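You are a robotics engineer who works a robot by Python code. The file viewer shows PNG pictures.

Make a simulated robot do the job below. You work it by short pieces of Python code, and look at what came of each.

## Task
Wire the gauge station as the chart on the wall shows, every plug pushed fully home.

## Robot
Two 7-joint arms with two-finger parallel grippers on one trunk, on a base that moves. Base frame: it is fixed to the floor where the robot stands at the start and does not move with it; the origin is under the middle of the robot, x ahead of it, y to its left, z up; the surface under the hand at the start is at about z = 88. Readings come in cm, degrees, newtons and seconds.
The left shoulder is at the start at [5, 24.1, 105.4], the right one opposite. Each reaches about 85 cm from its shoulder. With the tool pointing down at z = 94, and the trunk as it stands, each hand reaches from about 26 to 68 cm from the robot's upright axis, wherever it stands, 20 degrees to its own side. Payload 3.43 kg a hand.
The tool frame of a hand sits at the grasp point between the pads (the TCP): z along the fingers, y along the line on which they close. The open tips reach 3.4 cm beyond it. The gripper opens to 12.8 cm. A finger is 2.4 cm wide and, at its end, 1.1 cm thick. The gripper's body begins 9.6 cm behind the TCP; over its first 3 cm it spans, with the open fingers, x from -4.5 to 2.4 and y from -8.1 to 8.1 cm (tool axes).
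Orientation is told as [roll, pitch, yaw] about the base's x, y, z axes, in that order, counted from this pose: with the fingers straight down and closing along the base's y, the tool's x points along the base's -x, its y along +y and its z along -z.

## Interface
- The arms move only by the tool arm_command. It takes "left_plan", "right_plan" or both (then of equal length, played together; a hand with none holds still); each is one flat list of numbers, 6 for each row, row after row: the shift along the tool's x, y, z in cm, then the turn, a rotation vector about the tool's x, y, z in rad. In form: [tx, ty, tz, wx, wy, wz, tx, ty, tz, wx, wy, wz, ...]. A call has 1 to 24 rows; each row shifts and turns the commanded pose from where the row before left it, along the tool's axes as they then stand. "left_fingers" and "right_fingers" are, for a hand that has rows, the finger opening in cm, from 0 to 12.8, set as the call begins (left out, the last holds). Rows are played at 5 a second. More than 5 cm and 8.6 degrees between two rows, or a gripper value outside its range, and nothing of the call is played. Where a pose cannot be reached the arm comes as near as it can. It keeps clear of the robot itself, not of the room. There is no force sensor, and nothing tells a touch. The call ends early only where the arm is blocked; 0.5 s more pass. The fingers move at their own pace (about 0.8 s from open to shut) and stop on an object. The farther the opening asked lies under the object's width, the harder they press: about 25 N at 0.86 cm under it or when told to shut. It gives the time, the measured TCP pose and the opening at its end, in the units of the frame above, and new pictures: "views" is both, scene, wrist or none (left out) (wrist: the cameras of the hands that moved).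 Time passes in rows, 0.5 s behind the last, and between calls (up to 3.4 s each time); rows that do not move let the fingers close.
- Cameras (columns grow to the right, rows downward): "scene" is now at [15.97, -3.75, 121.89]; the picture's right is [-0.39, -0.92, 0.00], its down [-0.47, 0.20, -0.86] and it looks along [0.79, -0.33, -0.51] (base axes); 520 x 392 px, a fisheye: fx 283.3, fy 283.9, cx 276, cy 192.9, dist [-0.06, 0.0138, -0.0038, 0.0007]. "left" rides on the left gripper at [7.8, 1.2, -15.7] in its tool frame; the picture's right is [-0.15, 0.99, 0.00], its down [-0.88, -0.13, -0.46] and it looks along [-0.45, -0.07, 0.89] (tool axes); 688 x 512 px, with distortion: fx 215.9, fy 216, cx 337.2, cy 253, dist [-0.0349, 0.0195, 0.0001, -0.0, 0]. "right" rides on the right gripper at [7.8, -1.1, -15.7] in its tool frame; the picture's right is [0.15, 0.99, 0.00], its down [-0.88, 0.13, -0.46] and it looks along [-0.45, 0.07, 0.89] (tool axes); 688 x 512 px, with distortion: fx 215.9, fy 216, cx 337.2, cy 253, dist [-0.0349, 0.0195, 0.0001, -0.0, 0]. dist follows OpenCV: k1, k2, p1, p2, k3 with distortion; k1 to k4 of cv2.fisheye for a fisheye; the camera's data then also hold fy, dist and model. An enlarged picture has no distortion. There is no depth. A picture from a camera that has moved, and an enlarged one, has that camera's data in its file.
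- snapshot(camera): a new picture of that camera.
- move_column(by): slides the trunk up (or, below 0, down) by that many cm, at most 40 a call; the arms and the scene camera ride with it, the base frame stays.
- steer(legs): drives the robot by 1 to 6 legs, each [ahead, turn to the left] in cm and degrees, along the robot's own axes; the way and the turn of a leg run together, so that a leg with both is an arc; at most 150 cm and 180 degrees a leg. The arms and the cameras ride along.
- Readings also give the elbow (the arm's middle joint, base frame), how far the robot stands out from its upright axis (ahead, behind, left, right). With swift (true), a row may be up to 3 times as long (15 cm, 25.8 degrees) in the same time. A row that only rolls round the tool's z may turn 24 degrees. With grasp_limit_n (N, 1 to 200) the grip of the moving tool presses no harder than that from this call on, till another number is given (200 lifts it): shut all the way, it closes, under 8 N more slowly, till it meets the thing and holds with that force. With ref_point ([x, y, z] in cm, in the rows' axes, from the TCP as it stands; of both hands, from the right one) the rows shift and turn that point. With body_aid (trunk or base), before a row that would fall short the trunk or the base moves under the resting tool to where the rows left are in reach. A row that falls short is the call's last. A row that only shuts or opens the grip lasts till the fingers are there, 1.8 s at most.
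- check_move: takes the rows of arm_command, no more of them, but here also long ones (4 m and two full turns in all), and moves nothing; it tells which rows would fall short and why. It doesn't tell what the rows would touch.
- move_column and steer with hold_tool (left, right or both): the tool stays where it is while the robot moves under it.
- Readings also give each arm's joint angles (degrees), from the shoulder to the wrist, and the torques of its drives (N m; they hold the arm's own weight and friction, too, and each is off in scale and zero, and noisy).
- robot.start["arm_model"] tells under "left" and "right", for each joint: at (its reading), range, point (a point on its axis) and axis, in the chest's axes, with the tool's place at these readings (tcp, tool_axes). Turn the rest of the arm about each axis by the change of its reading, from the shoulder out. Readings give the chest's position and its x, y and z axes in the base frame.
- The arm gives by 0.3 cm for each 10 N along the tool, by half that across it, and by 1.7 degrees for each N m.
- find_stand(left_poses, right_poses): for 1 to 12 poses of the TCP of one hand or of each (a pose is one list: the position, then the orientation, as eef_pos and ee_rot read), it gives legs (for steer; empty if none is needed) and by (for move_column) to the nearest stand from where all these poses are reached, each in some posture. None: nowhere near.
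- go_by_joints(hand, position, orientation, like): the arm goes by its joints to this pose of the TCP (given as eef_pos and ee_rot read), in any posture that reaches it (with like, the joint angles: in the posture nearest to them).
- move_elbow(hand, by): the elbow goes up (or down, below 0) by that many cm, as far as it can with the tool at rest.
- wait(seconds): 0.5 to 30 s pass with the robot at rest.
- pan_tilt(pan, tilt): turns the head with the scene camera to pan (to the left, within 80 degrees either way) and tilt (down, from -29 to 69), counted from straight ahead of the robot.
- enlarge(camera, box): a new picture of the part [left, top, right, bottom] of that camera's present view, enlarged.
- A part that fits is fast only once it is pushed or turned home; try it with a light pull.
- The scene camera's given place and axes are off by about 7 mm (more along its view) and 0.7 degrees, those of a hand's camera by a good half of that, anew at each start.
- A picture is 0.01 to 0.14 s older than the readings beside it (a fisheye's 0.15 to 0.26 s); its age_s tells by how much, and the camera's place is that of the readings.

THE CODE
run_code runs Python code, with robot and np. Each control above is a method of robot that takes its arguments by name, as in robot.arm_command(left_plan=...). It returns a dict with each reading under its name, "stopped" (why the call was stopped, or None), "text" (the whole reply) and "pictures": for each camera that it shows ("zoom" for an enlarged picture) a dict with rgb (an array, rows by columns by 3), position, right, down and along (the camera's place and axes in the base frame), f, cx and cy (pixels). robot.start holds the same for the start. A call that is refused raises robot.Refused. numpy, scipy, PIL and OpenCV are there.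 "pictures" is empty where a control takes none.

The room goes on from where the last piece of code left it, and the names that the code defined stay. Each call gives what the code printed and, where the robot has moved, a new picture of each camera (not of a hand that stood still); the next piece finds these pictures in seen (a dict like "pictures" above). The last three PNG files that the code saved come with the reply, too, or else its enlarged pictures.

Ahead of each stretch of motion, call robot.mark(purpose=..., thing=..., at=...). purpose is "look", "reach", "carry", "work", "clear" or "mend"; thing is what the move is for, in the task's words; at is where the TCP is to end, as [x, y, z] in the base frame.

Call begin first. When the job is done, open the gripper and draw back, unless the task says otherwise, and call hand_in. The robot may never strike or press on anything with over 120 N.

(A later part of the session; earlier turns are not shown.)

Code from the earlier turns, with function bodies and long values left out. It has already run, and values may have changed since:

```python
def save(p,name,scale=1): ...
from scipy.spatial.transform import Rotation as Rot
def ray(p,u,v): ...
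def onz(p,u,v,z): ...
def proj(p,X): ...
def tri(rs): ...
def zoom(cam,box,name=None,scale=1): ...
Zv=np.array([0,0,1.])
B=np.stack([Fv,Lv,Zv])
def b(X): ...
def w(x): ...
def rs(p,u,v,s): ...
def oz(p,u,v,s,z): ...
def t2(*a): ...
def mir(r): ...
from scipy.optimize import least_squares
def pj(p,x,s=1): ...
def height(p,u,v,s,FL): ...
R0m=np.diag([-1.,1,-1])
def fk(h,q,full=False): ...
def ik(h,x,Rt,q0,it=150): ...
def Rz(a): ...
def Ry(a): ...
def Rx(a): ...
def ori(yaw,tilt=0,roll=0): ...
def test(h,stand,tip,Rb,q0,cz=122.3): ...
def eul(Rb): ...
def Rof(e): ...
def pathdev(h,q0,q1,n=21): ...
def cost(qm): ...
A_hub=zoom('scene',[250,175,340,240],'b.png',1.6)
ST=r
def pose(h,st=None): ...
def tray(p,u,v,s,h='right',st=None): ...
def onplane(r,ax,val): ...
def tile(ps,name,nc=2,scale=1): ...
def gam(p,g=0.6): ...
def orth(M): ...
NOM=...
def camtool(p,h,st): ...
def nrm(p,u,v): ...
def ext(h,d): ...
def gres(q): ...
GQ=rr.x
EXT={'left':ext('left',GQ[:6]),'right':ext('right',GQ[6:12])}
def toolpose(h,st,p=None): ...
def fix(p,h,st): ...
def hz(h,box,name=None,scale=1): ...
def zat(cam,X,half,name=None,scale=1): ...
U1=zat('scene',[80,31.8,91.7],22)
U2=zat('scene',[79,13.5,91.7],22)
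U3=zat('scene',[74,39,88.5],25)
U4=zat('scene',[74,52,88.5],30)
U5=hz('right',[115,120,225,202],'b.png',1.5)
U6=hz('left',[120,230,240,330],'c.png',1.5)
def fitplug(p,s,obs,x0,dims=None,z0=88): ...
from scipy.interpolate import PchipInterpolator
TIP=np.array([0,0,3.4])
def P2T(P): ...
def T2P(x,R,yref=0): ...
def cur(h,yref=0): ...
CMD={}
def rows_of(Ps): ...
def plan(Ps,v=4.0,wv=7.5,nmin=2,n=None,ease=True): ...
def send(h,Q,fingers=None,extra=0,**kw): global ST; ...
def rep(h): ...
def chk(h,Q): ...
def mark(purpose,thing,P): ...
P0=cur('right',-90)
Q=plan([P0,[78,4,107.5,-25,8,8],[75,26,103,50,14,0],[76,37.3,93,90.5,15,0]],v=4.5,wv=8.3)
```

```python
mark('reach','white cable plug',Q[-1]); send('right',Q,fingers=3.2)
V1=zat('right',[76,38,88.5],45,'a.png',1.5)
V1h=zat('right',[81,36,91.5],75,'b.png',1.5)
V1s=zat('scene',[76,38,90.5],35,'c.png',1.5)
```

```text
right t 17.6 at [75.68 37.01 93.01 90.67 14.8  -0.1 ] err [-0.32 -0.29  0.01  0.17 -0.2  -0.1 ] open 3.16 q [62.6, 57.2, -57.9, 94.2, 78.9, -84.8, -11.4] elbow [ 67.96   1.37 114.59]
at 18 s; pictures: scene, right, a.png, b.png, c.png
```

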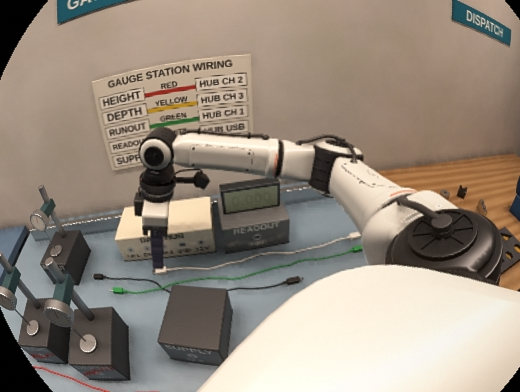

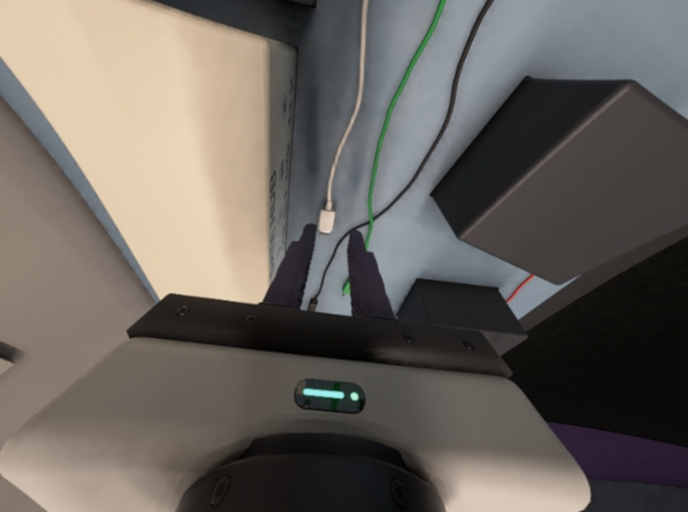

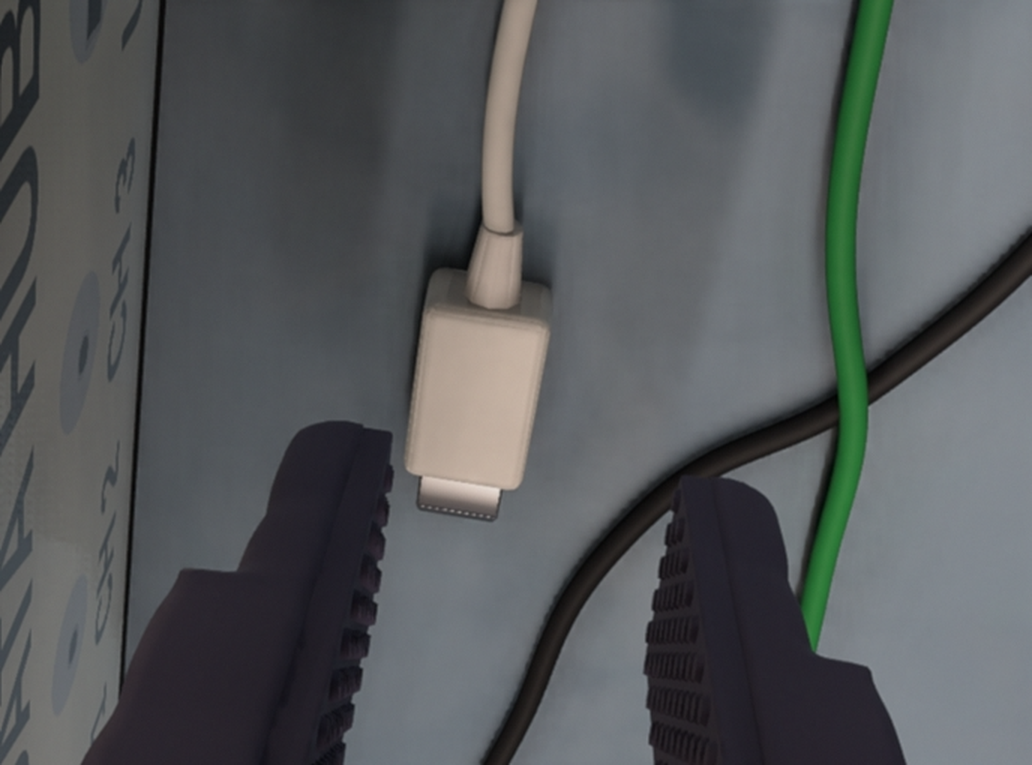

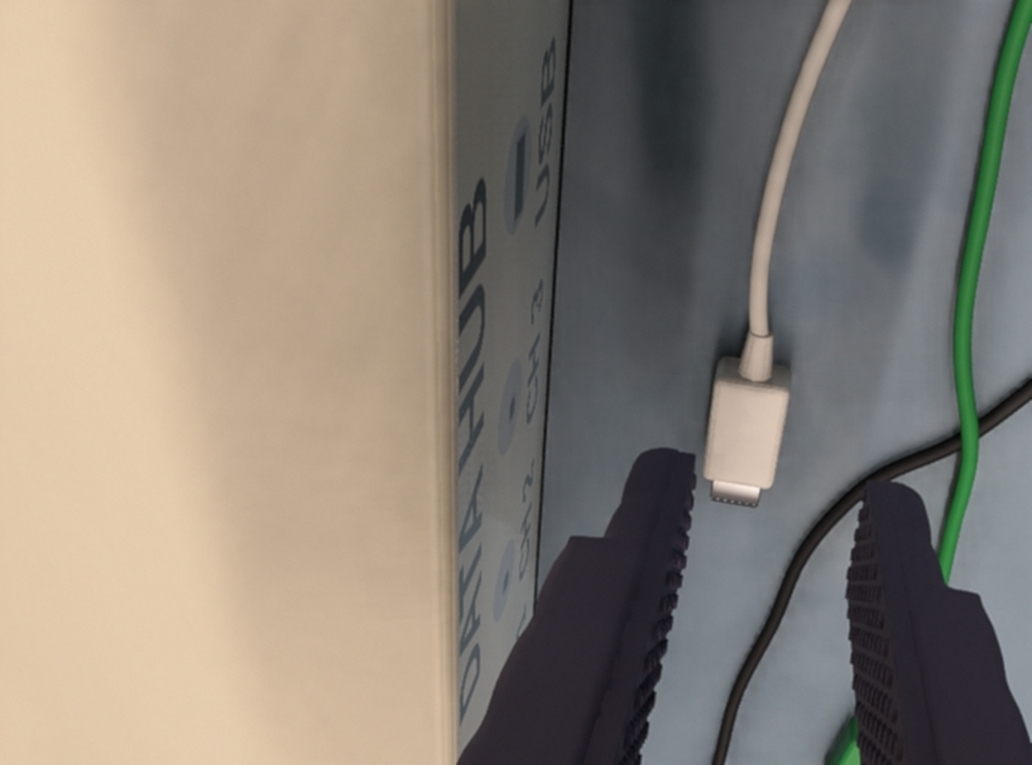

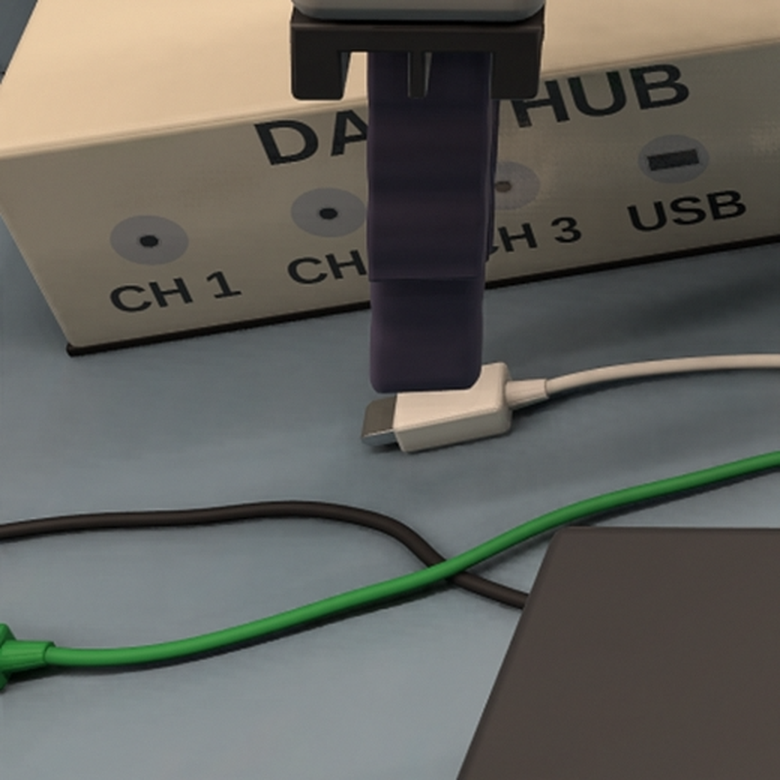

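```python
print(V1['tool'][0],pose('right')[0])
print('relief',t2((V1,499,229,1.5),(U6,505,352,1.5)))
print('front far top',t2((V1,405,474,1.5),(U6,589,428,1.5)))
print('front near top',t2((V1,520,490,1.5),(U6,609,396,1.5)))
print('CH3',t2((V1,82,352,1.5),(U6,418,497,1.5)),t2((V1,82,352,1.5),(V1s,503,187,1.5)))
print('CH2',t2((V1,73,641,1.5),(U6,539,561,1.5)),t2((V1,73,641,1.5),(V1s,328,213,1.5)))
print('USB',t2((V1h,519,178,1.5),(U6,292,430,1.5)),t2((V1h,519,178,1.5),(V1s,673,160,1.5)))
print('cross',t2((V1,852,396,1.5),(U6,621,294,1.5)),t2((V1,852,396,1.5),(V1s,447,571,1.5)))
print('relief head',t2((V1,499,229,1.5),(V1s,546,387,1.5)))
ob=[(1,-1,1,(404,474)),(1,1,1,(521,491)),(-1,-1,1,(423,304)),(-1,1,1,(550,320)),(-1,-1,0,(431,267)),(-1,1,0,(553,284)),('pin',(456,516)),('rel',(503,238))]
print(fitplug(V1,1.5,ob,[76,38,90,2.7,1.6,1,1]))
a,c=oz(V1h,574,0,1.5,88),oz(V1h,538,590,1.5,88);print(a,c,np.degrees(np.arctan2(-(c-a)[0],(c-a)[1])))
a,c=oz(V1h,456,0,1.5,95.4),oz(V1h,457,750,1.5,95.4);print(a,c,np.degrees(np.arctan2(-(c-a)[0],(c-a)[1])))
print([onplane(tray(V1s,u,v,1.5),2,3.4) for u,v in [(371,392),(481,390)]])
```

```text
[75.72 36.3  96.42] [75.69 36.15 96.3 ]
relief (array([76.51, 35.8 , 88.25]), array([0.06, 0.06]))
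front far top (array([77.36, 39.62, 88.74]), array([0.01, 0.01]))
front near top (array([75.68, 39.65, 88.58]), array([0.04, 0.04]))
CH3 (array([81.13, 36.47, 91.65]), array([0.01, 0.01])) (array([81.17, 36.61, 91.16]), array([0.17, 0.17]))
CH2 (array([81.34, 41.05, 91.65]), array([0.01, 0.01])) (array([81.35, 41.24, 91.2 ]), array([0.17, 0.17]))
USB (array([80.92, 31.91, 91.63]), array([0., 0.])) (array([80.99, 31.95, 91.14]), array([0.15, 0.15]))
cross (array([71.43, 37.93, 87.88]), array([0.23, 0.23])) (array([71.23, 37.9 , 87.51]), array([0.03, 0.03]))
relief head (array([76.51, 35.9 , 87.81]), array([0.18, 0.18]))
(array([76.54, 38.1 , 89.99,  2.74,  1.66,  0.93,  0.95]), np.float64(9.5))
[80.76 29.98 88.  ] [81.45 44.68 88.  ] -2.6832372542457055
[80.73 28.26 95.4 ] [81.45 42.56 95.4 ] -2.9022021814943146
[array([-1.38,  3.34,  3.4 ]), array([1.1 , 3.41, 3.4 ])]
at 18 s; pictures: none, as the robot has not moved
```

```python
def curP(p,yref): return T2P(*p['tool'],yref)
def graspP(F,L,yaw,tilt=15,l=2.7,back=1.6,z0=88.12):
    u=np.array([np.cos(np.radians(yaw)),np.sin(np.radians(yaw))]); c=np.array([F,L])+u*(l/2-back)
    return np.array([c[0],c[1],z0+1.15*np.sin(np.radians(tilt)),yaw,tilt,0])
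P0=curP(V1,90); G=graspP(76.54,38.1,90,l=2.74); print(P0,G)
mark('reach','white cable plug',G)
mid=G.copy(); mid[2]+=1.8
send('right',plan([P0,mid,G],v=1.8))
send('right',[G,G],fingers=0)
V2=zat('right',[76.5,38.5,88.5],40,'a.png',1.5)
V2s=zat('scene',[76.5,38,89],22,'b.png',1.5)
```

```text
[75.72 37.16 93.13 90.54 14.8  -0.14] [76.54 37.87 88.42 90.   15.    0.  ]
right t 18.9 at [76.48 37.75 88.35 90.1  15.2   0.  ] err [-0.06 -0.12 -0.07  0.1   0.2   0.  ] open 3.16 q [58.3, 55.0, -59.2, 89.9, 76.0, -79.0, -13.6] elbow [ 67.74   1.94 112.67]
right t 19.6 at [76.48 37.75 88.34 90.1  15.2   0.  ] err [-0.06 -0.12 -0.08  0.1   0.2   0.  ] open 1.58 q [58.3, 55.0, -59.2, 89.9, 76.0, -79.0, -13.6] elbow [ 67.74   1.94 112.67]
at 20 s; pictures: scene, right, a.png, b.png
```

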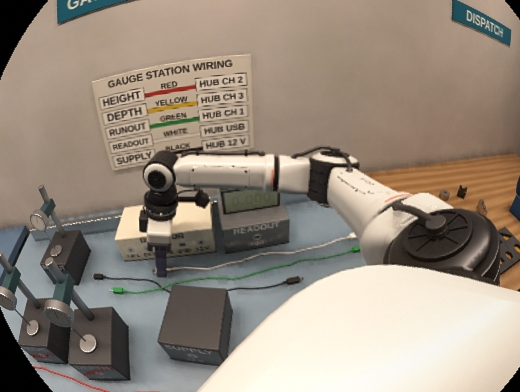

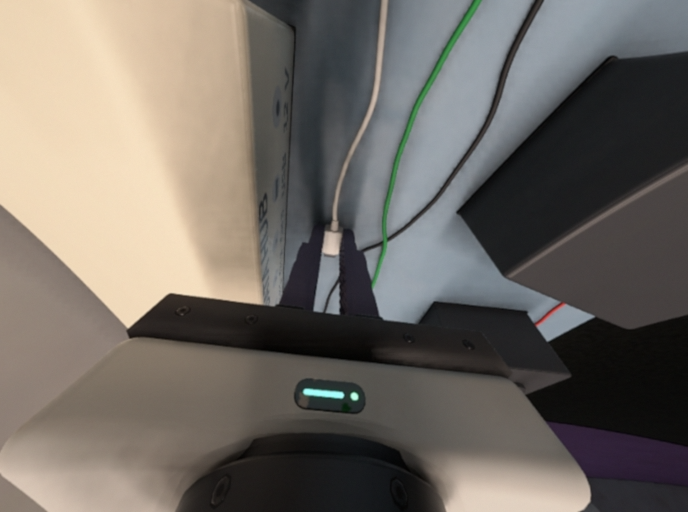

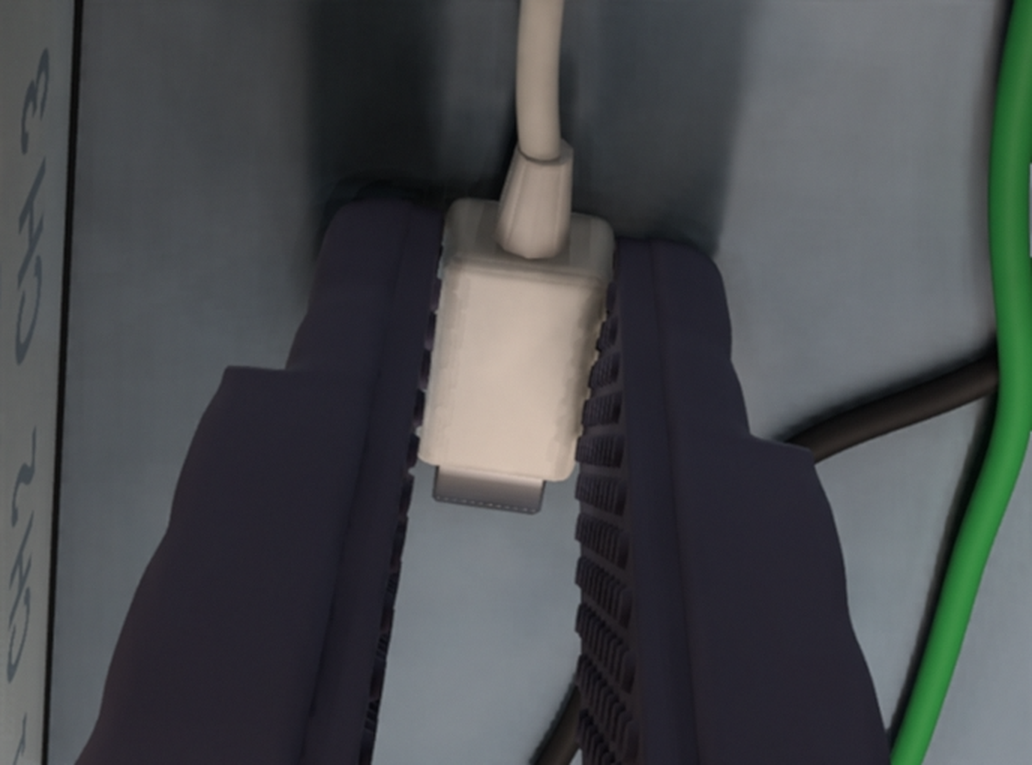

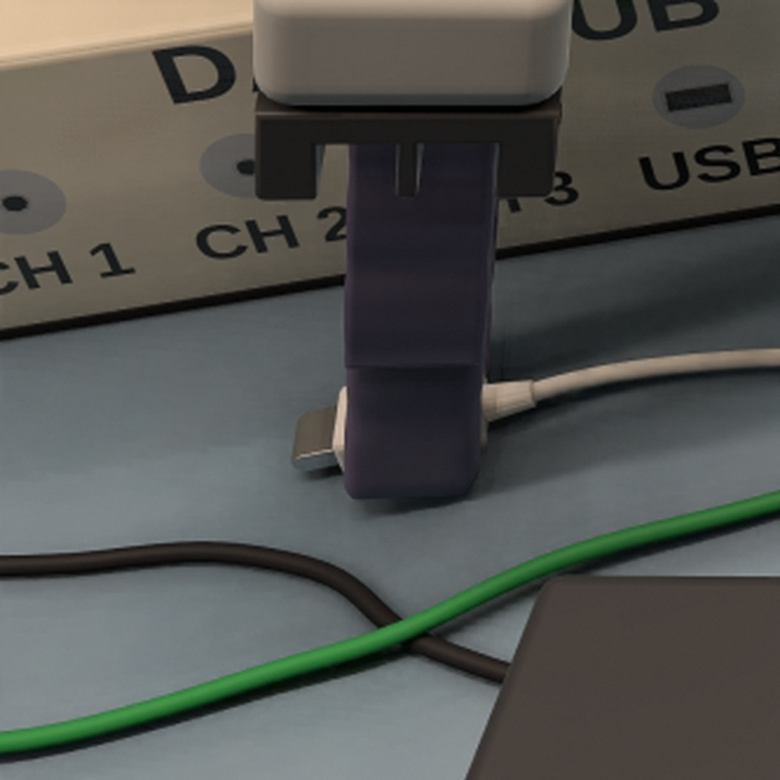

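```python
ob=[(1,-1,1,(417,462)),(1,1,1,(573,484)),(-1,-1,1,(442,258)),(-1,1,1,(611,280)),(-1,-1,0,(451,196)),(-1,1,0,(615,217)),('pin',(486,507)),('rel',(545,152))]
q,e=fitplug(V2,1.5,ob,[76,38,90,2.7,1.6,1,1]); print(q,e,curP(V2,90))
x,R=V2['tool']; o,d=rs(V2,486,507,1.5); tipw=oz(V2,486,507,1.5,88.45); print('tongue in tool',R.T@(tipw-x))
def face_z(p,s,e1,e2,uv,back=0.1):
    a,c=oz(p,*e1,s,88),oz(p,*e2,s,88); t=(c-a)/np.linalg.norm(c-a); n=np.array([t[1],-t[0],0]); n*=np.sign(n[0])
    o,d=rs(p,*uv,s);o=b(o);d=b(d); return o+d*((a+n*back-o)@n)/(d@n)
print(face_z(U1,1.3,(670,386),(0,491),(360,321)),face_z(U6,1.5,(152,254),(630,512),(292,430)),face_z(A_hub,1.6,(37,396),(695,581),(475,422)))
PIN={'right':R.T@(tipw-x)}
def preP(h,sock,yaw,gap,tilt=15,roll=0):
    R=ori(yaw,tilt,roll); u=np.array([np.cos(np.radians(yaw)),np.sin(np.radians(yaw)),0])
    x=np.array(sock)-u*gap-R@PIN[h]; return np.r_[x+R@TIP,yaw,tilt,roll]
P0=curP(V2,90); P1=preP('right',[80.92,31.91,91.75],-2.5,1.2); print(P1)
Q=plan([P0,[76.4,37.3,90.8,78,15,0],[76.3,33.5,92.3,25,15,0],P1],v=3,wv=8); chk('right',Q)
mark('carry','white cable plug to hub USB',P1); send('right',Q)
V3=zat('right',[80.5,31.9,91.7],30,'a.png',1.5)
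V3s=zat('scene',[80,31.9,91.7],22,'b.png',1.5)
V3l=zat('left',[80,31.9,91.7],25,'c.png',1.5)
```

```text
[76.62 37.99 90.49  2.67  1.64  1.04  0.99] 1.3 [76.63 37.9  88.4  89.99 15.14 -0.03]
tongue in tool [-2.41  0.02  4.  ]
[80.16 31.57 91.87] [80.87 31.93 91.68] [80.26 31.57 91.8 ]
[77.23 32.05 91.71 -2.5  15.    0.  ]
13 rows: every row is in reach
right t 22.5 at [77.19 31.99 91.6  -2.43 14.7  -0.1 ] err [-0.04 -0.07 -0.1   0.07 -0.3  -0.1 ] open 1.59 q [60.2, 54.1, -58.5, 102.2, 59.6, -100.0, 89.1] elbow [ 68.07   2.75 113.06]
at 23 s; pictures: scene, right, a.png, b.png, c.png
```

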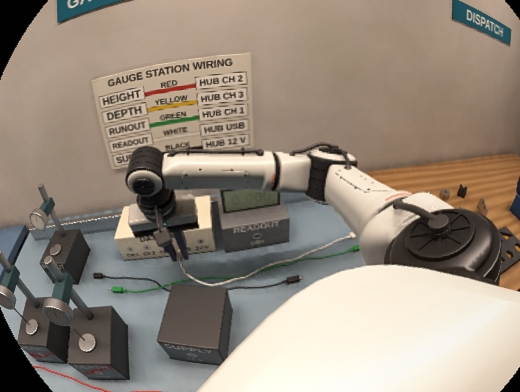

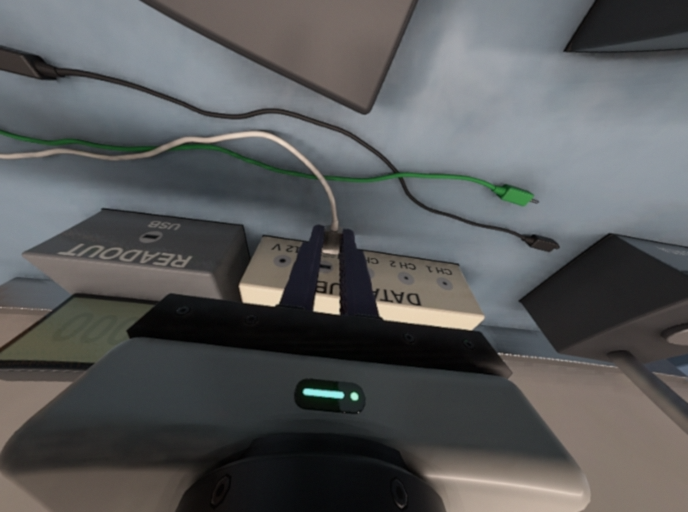

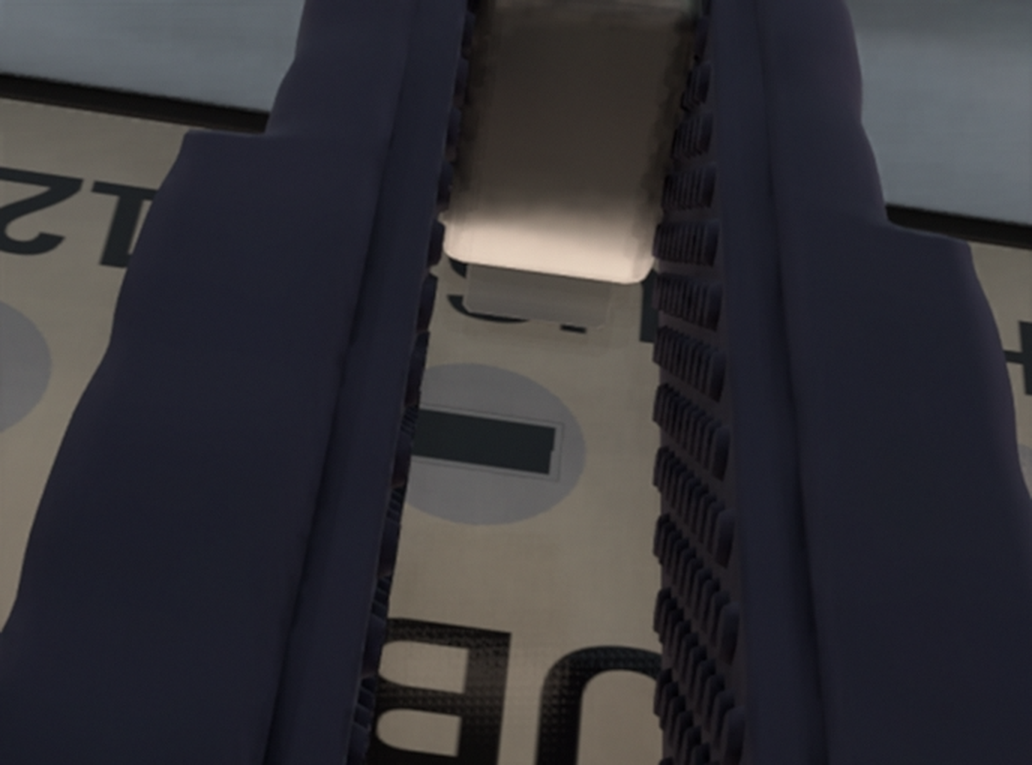

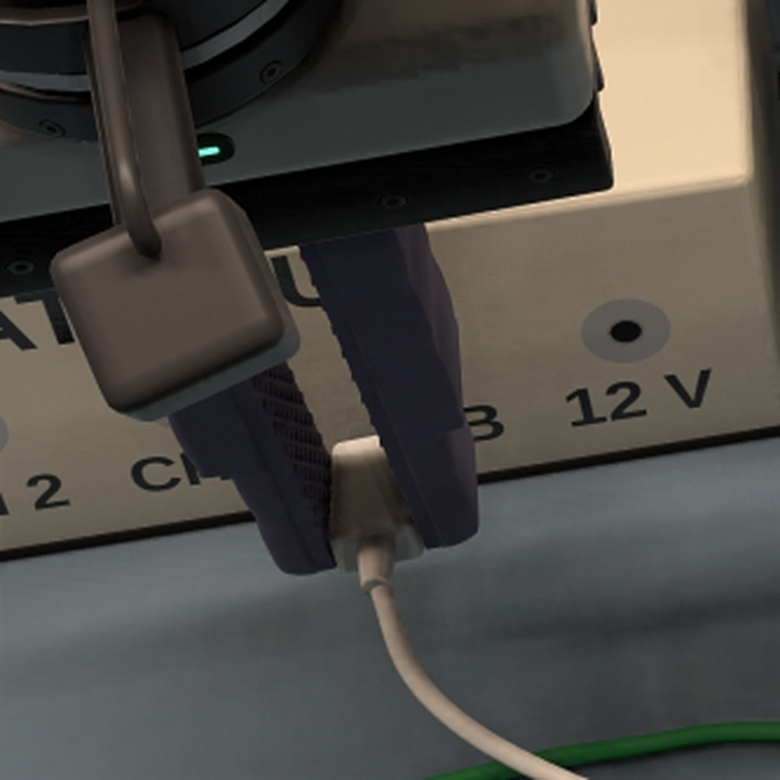

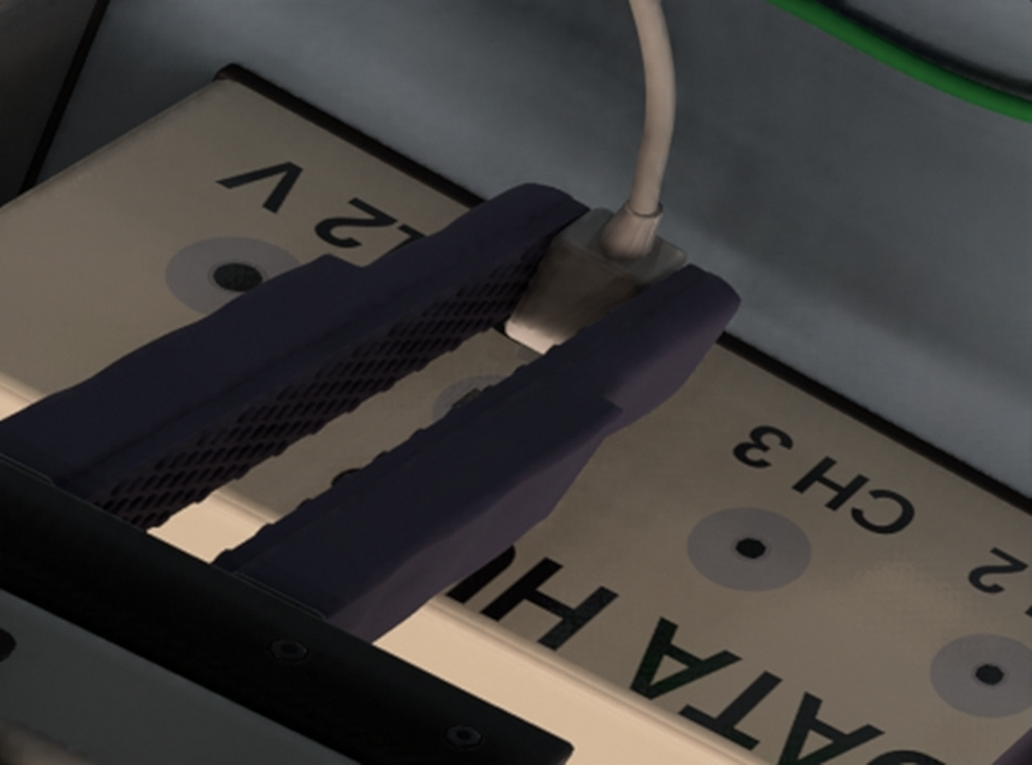

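```python
V3w=hz('right',[255,215,465,320],'a.png',2)
print(curP(V3,0))
print('USB',t2((V3,480,443,1.5),(V1h,519,178,1.5)),oz(V3,480,443,1.5,91.75))
x,R=V3['tool']; print('tongue',x+R@PIN['right'],pj(V3,x+R@PIN['right'],1.5))
```

```text
[77.3  32.06 91.6  -2.48 14.66 -0.14]
USB (array([80.78, 31.66, 92.17]), array([0.02, 0.02])) [81.19 31.63 91.75]
tongue [79.79 31.97 91.63] [[533.53 318.44]]
at 23 s; pictures: a.png
```

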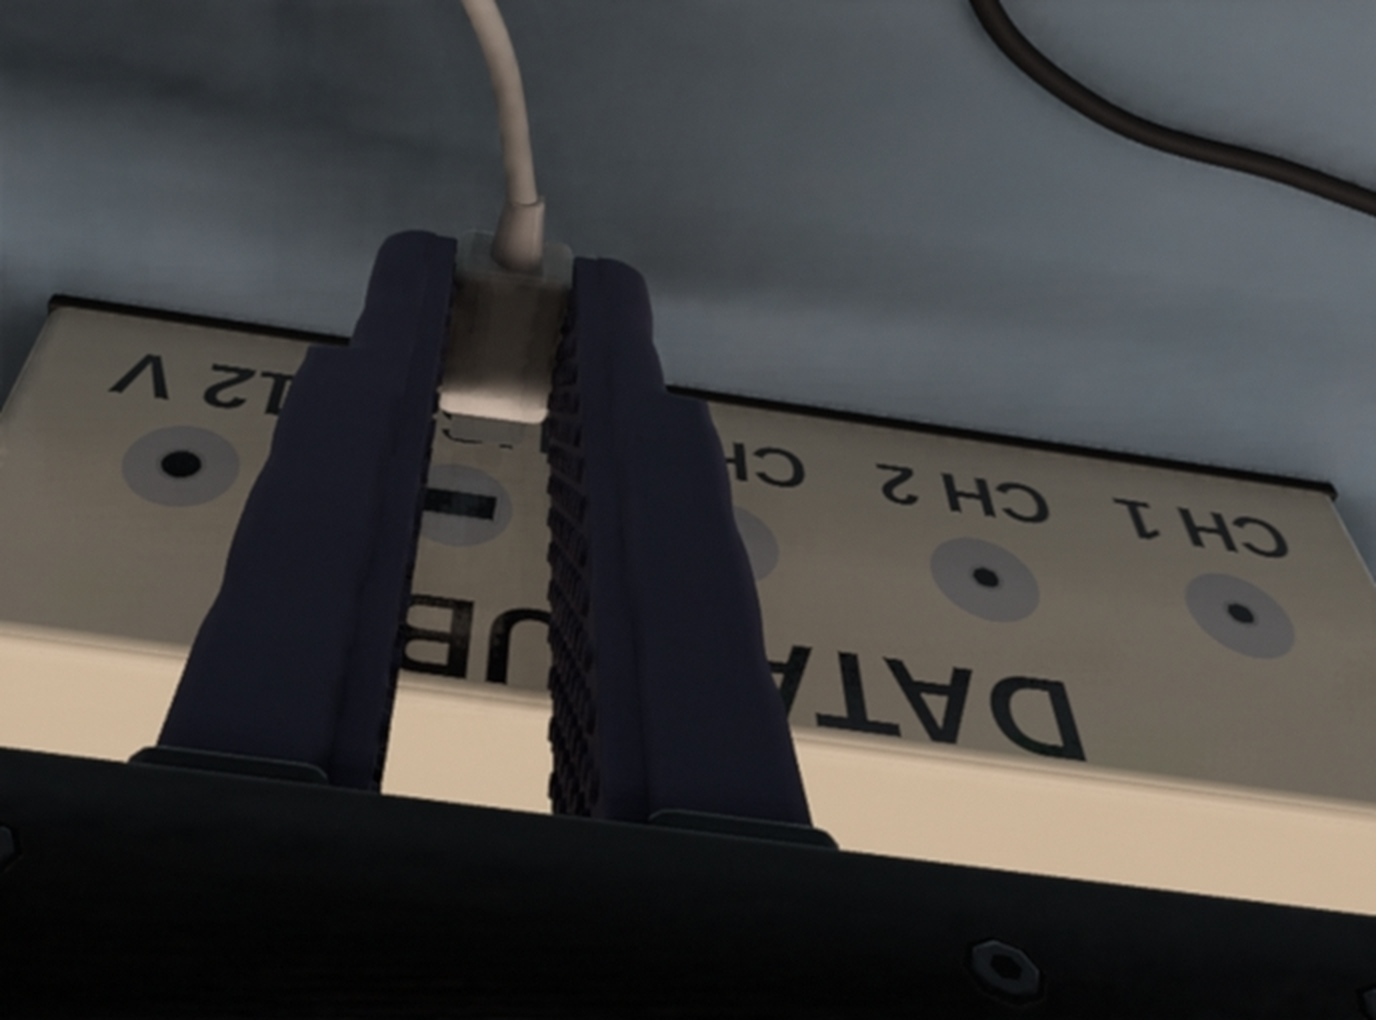

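```python
for z in (91.6,91.8,92.0):
    a=[oz(V3w,u,v,2,z) for u,v in [(181,464),(458,505),(986,577),(1241,613)]]
    print(z,np.array(a).ravel(),np.linalg.norm(a[0]-a[3])/4,np.degrees(np.arctan2(-(a[3]-a[0])[0],(a[3]-a[0])[1])))
print(oz(V3w,49,295,2,88),oz(V3w,1333,483,2,88),face_z(V3w,2,(49,295),(1333,483),(458,505)))
# spacing from other views
print(np.linalg.norm(face_z(A_hub,1.6,(37,396),(695,581),(111,324))-face_z(A_hub,1.6,(37,396),(695,581),(606,457)))/4, np.linalg.norm(face_z(U6,1.5,(152,254),(630,512),(158,360))-face_z(U6,1.5,(152,254),(630,512),(539,561)))/3)
print('left cam: relief',t2((V3l,646,212,1.5),(V3w,523,203,2)),'12V',t2((V3l,238,277,1.5),(V3w,181,464,2)),'CH2',t2((V3l,989,674,1.5),(V3w,986,577,2)))
print('head: relief',t2((V3s,375,584,1.5),(V3w,523,203,2)),'12V',t2((V3s,626,331,1.5),(V3w,181,464,2)))
x,R=V3['tool']; print('relief predicted',x+R@PIN['right']-4.66*np.array([1,-.04,0]))
```

```text
91.6 [81.09 26.96 91.6  81.35 31.62 91.6  81.73 40.82 91.6  81.94 45.44 91.6 ] 4.6236575466273475 -2.6552978666978597
91.8 [80.89 27.02 91.8  81.15 31.62 91.8  81.52 40.71 91.8  81.73 45.28 91.8 ] 4.5680189887675064 -2.65529786669786
92.0 [80.68 27.08 92.   80.94 31.63 92.   81.31 40.61 92.   81.52 45.12 92.  ] 4.5123804309076645 -2.6552978666978158
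[80.71 23.72 88.  ] [81.83 48.43 88.  ] [81.17 31.62 91.78]
4.556336685636493 4.587879842920409
left cam: relief (array([75.87, 32.16, 90.65]), array([0.04, 0.04])) 12V (array([82.93, 26.44, 89.79]), array([0.03, 0.03])) CH2 (array([82.05, 41.  , 91.19]), array([0.07, 0.07]))
head: relief (array([75.86, 32.35, 90.25]), array([0.29, 0.29])) 12V (array([80.55, 27.09, 91.74]), array([0.28, 0.28]))
relief predicted [75.13 32.16 91.63]
at 23 s; pictures: none, as the robot has not moved
```

```python
def uvec(yaw): return np.array([np.cos(np.radians(yaw)),np.sin(np.radians(yaw)),0])
P0=curP(V3,0); SK=np.array([81.17,31.62,91.76]); P1=preP('right',SK,-2.65,0.3,15.1)
mark('work','white cable plug into hub USB',preP('right',SK,-2.65,-0.95))
send('right',plan([P0,P1],nmin=2))
V4=zat('right',SK,25,'a.png',1.5)
x,R=V4['tool']; tp=x+R@PIN['right']; print(tp,pj(V4,tp,1.5),pj(V4,tp+0.3*uvec(-2.65),1.5))
```

```text
right t 23.2 at [78.17 31.72 91.74 -2.72 15.4   0.29] err [-0.22 -0.01  0.03 -0.07  0.3   0.29] open 1.59 q [60.1, 54.8, -58.1, 101.2, 59.2, -99.1, 88.0] elbow [ 68.03   2.31 113.33]
[80.72 31.61 91.85] [[513.8  336.77]] [[508.6  367.81]]
at 23 s; pictures: scene, right, a.png
```

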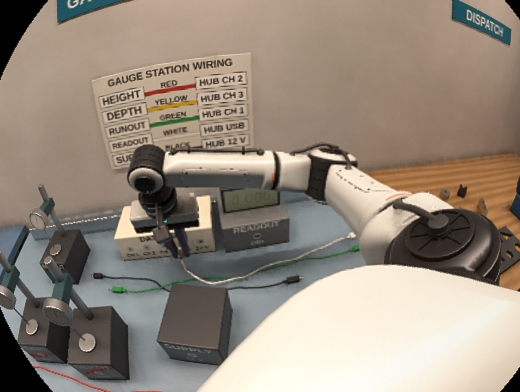

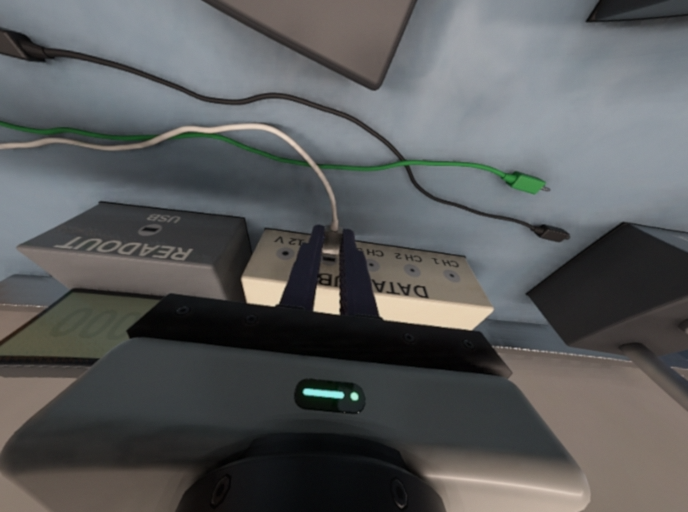

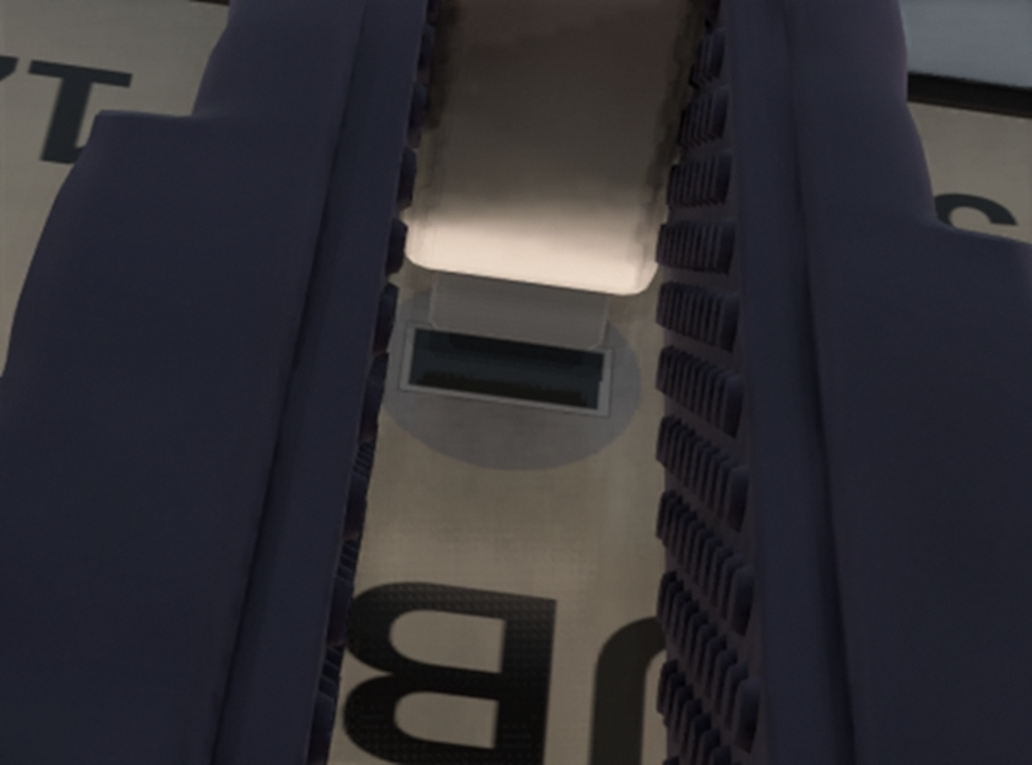

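```python
def shift(h,d,n=2,**kw):
    P=CMD[h].copy(); Q=[P+np.r_[np.array(d)*t,0,0,0] for t in np.linspace(0,1,n+1)]; send(h,np.array(Q),**kw)
shift('right',1.5*uvec(-2.65)+np.array([0,0,0.03]),4)
print(ST['right_joint torques'])
V5=hz('right',[255,215,465,320],'a.png',2)
V5z=zat('right',SK,25,'b.png',1.5)
V5s=zat('scene',[80,31.9,91.7],22,'c.png',1.5)
x,R=V5['tool']; print(x+R@PIN['right'])
```

```text
right t 24.3 at [78.98 31.61 91.81 -2.73 14.5  -0.1 ] err [-0.9  -0.05  0.07 -0.08 -0.6  -0.1 ] open 1.59 q [60.6, 54.4, -57.9, 98.5, 59.9, -98.8, 85.6] elbow [ 68.19   2.57 113.36]
[18.61, 8.08, 6.27, -0.68, -2.22, 0.53, -0.1]
[81.59 31.56 91.82]
at 24 s; pictures: scene, right, a.png, b.png, c.png
```

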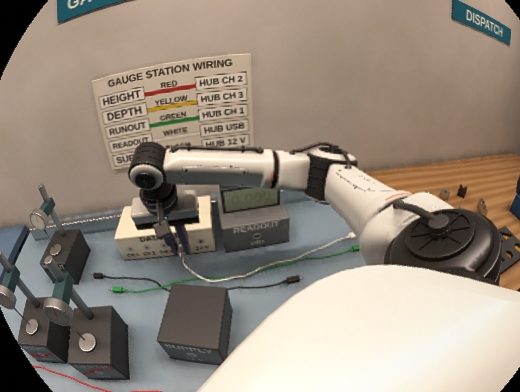

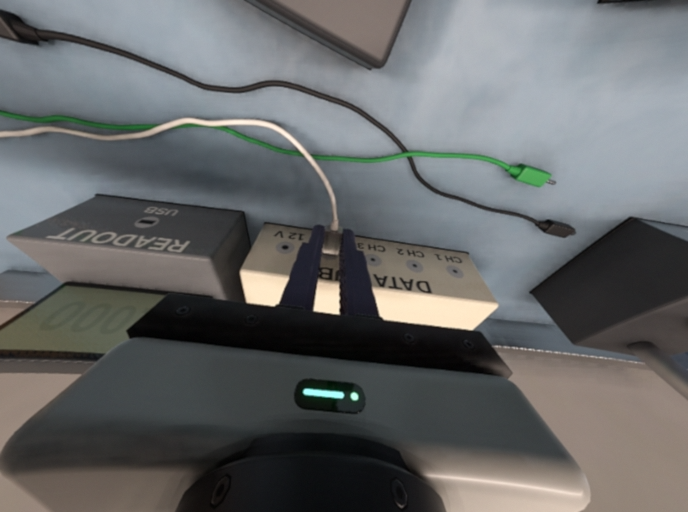

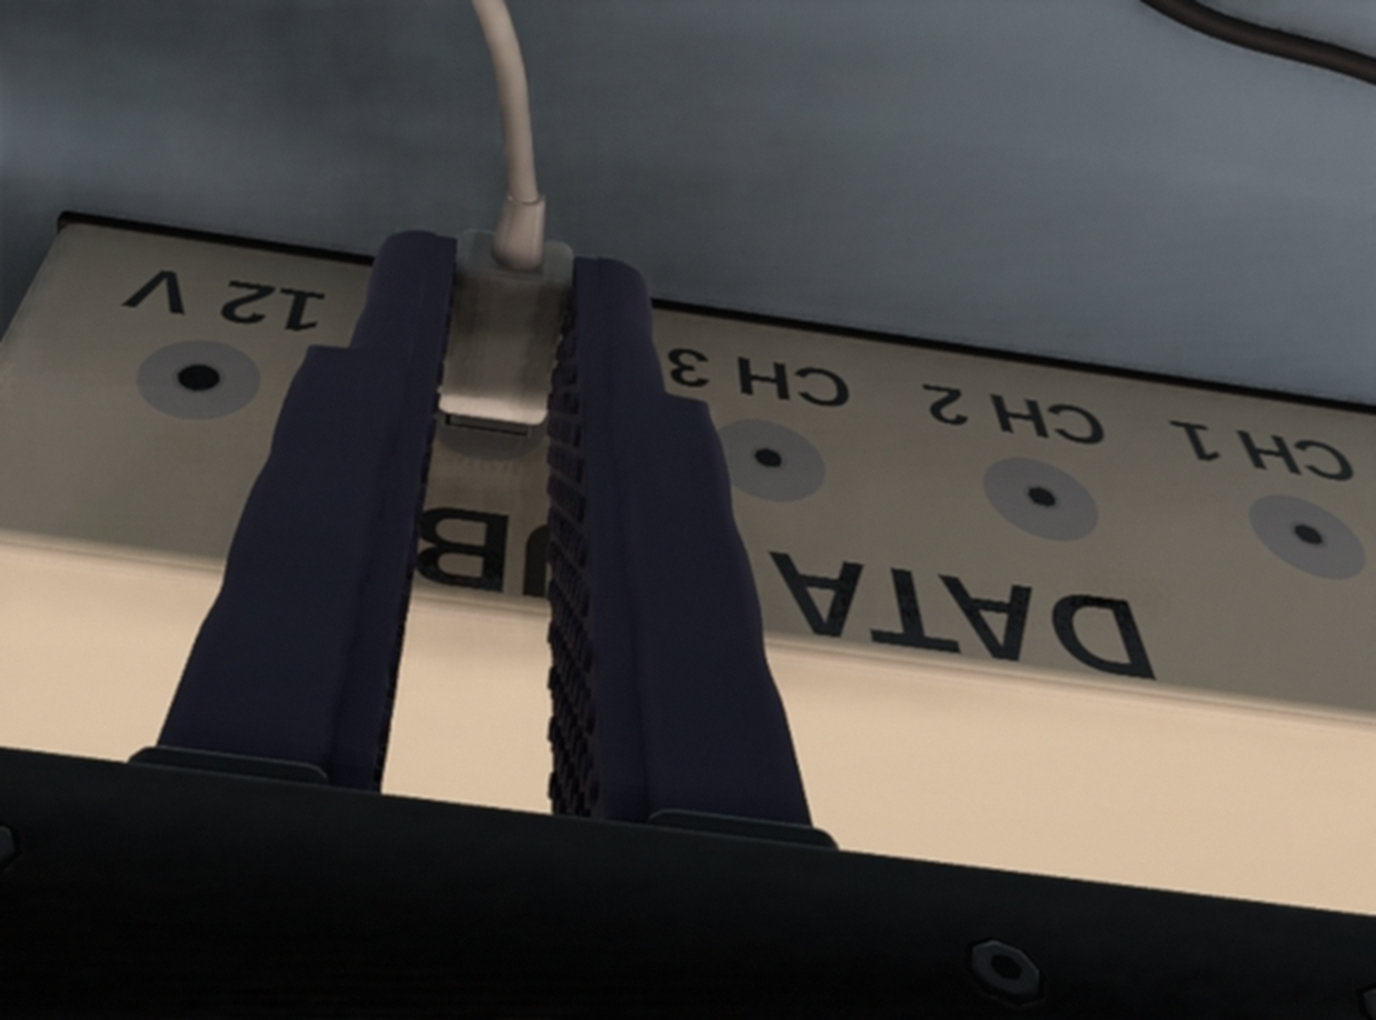

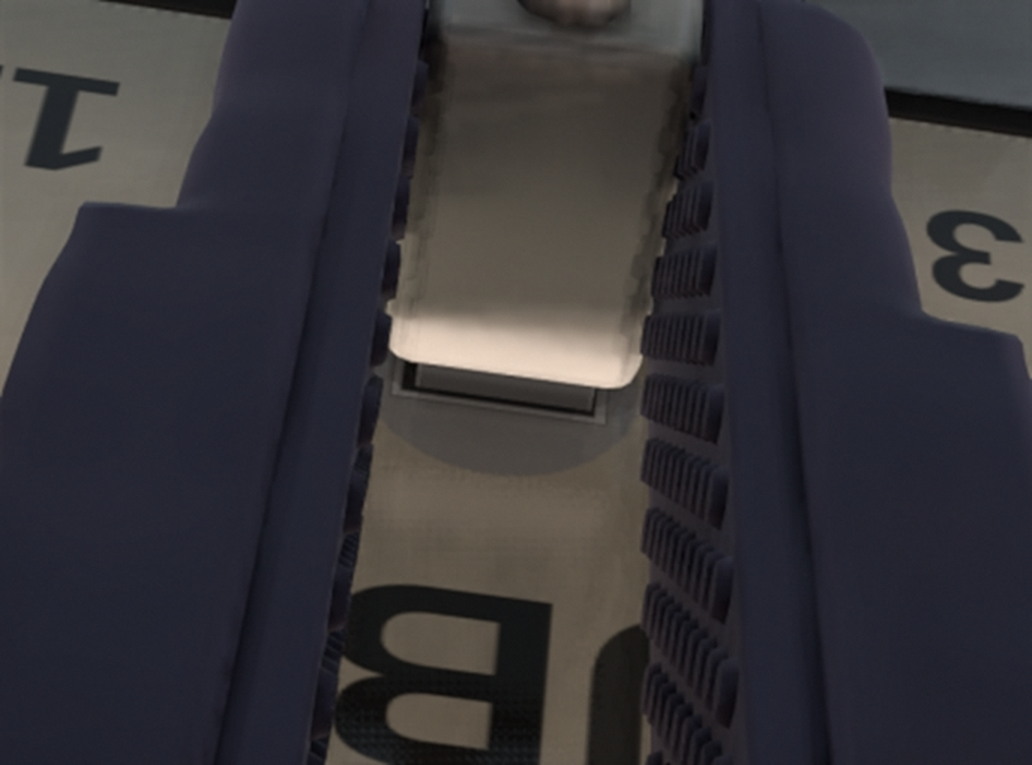

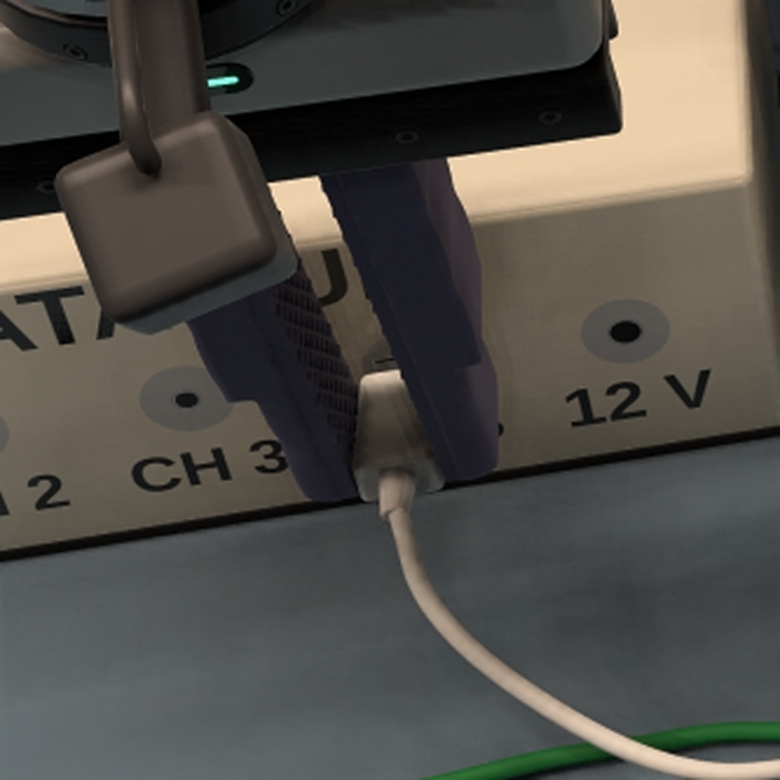

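```python
def force(h):
    q=np.array(ST[h+'_joint angles']); x,R,P,A=fk(h,q,True); t=x+R@TIP; tq=np.array(ST[h+'_joint torques'])
    J=np.cross(A,t-P)[4:6]/100; f=np.linalg.lstsq(J,tq[4:6],rcond=None)[0]
    C=np.array(ST['chest axes']).T; return b(C@f)
print(force('right'))
shift('right',0.7*uvec(-2.65),3); print(force('right'))
V6z=zat('right',SK,25,'a.png',1.5)
V6s=zat('scene',[80,31.9,91.7],22,'b.png',1.5)
x,R=V6z['tool']; print(x+R@PIN['right'])
```

```text
[8.23 0.95 2.11]
right t 25.0 at [79.33 31.64 91.81 -2.48 14.2   0.1 ] err [-1.25  0.01  0.07  0.17 -0.9   0.1 ] open 1.58 q [60.8, 54.4, -57.8, 97.2, 60.2, -98.4, 84.4] elbow [ 68.19   2.57 113.36]
[11.72  1.21  2.94]
[81.96 31.64 91.85]
at 25 s; pictures: scene, right, a.png, b.png
```

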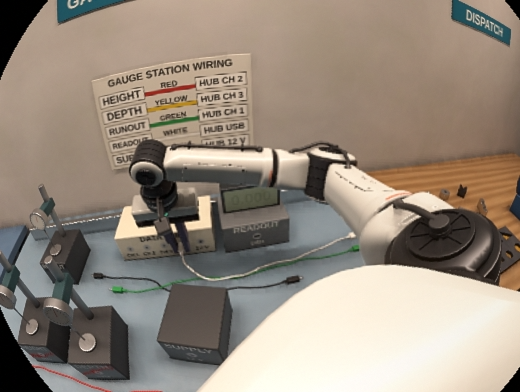

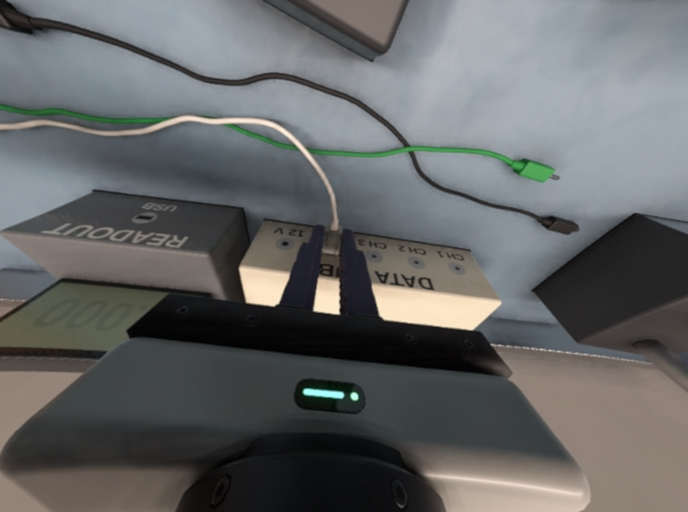

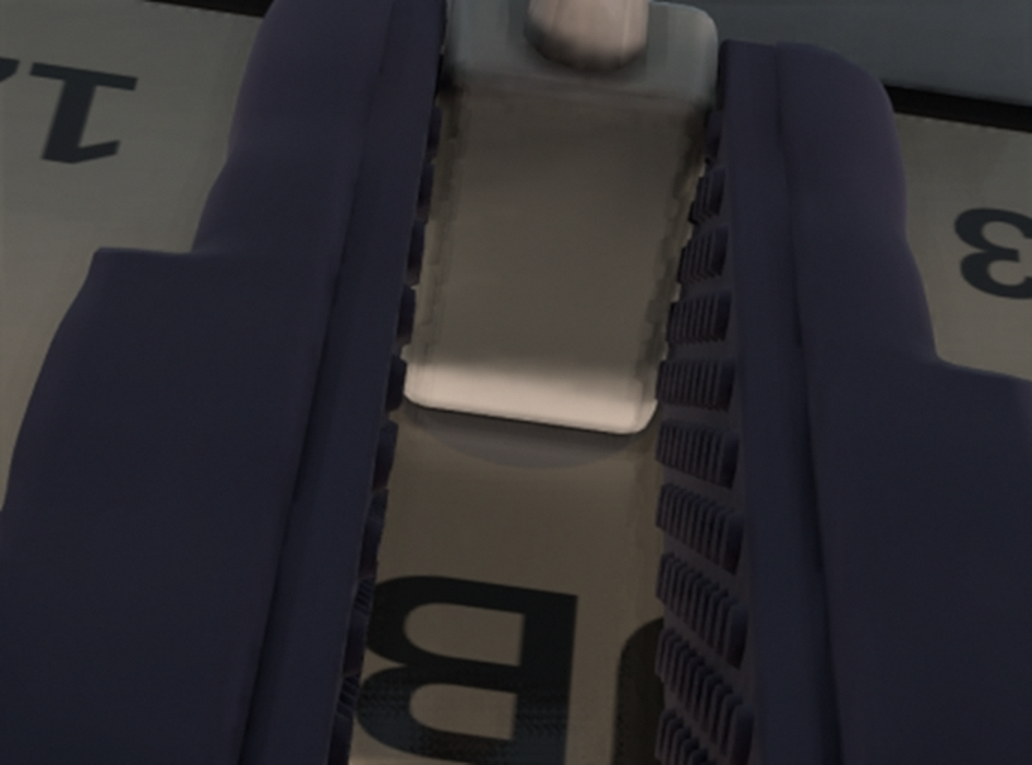

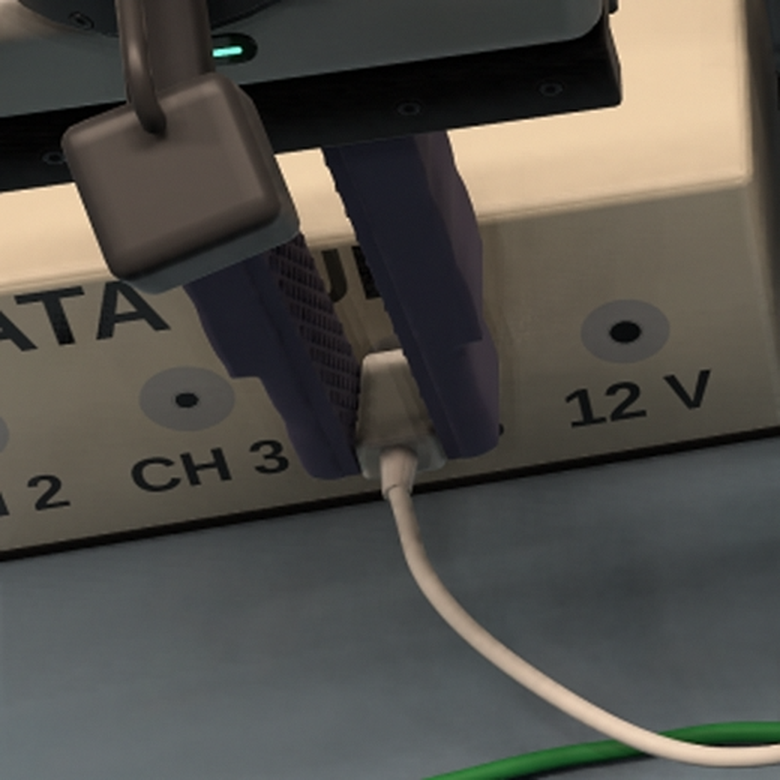

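```python
BOXP=[300,228,360,273]
K0=zoom('right',BOXP)
shift('right',0.3*uvec(-2.65),2); print(force('right')); K1=zoom('right',BOXP)
shift('right',-1.65*uvec(-2.65),3); print(force('right')); K2=zoom('right',BOXP)
tile([K0,K1,K2],'a.png',3,0.7)
V7s=zat('scene',[80,31.9,91.7],22,'b.png',1.5)
```

```text
right t 25.7 at [79.63 31.69 91.74 -2.45 13.7  -0.19] err [-1.25  0.07 -0.    0.2  -1.4  -0.19] open 1.59 q [60.9, 54.4, -57.7, 96.7, 60.5, -98.4, 83.7] elbow [ 68.2    2.42 113.33]
[14.73  1.43  3.61]
right t 26.5 at [79.5  31.57 91.75 -2.99 15.8   0.38] err [ 0.27 -0.12  0.01 -0.34  0.7   0.38] open 1.58 q [60.2, 54.8, -57.8, 99.4, 58.4, -98.5, 86.3] elbow [ 68.03   2.5  113.16]
[-5.15 -0.68 -1.46]
at 27 s; pictures: scene, a.png, b.png
```

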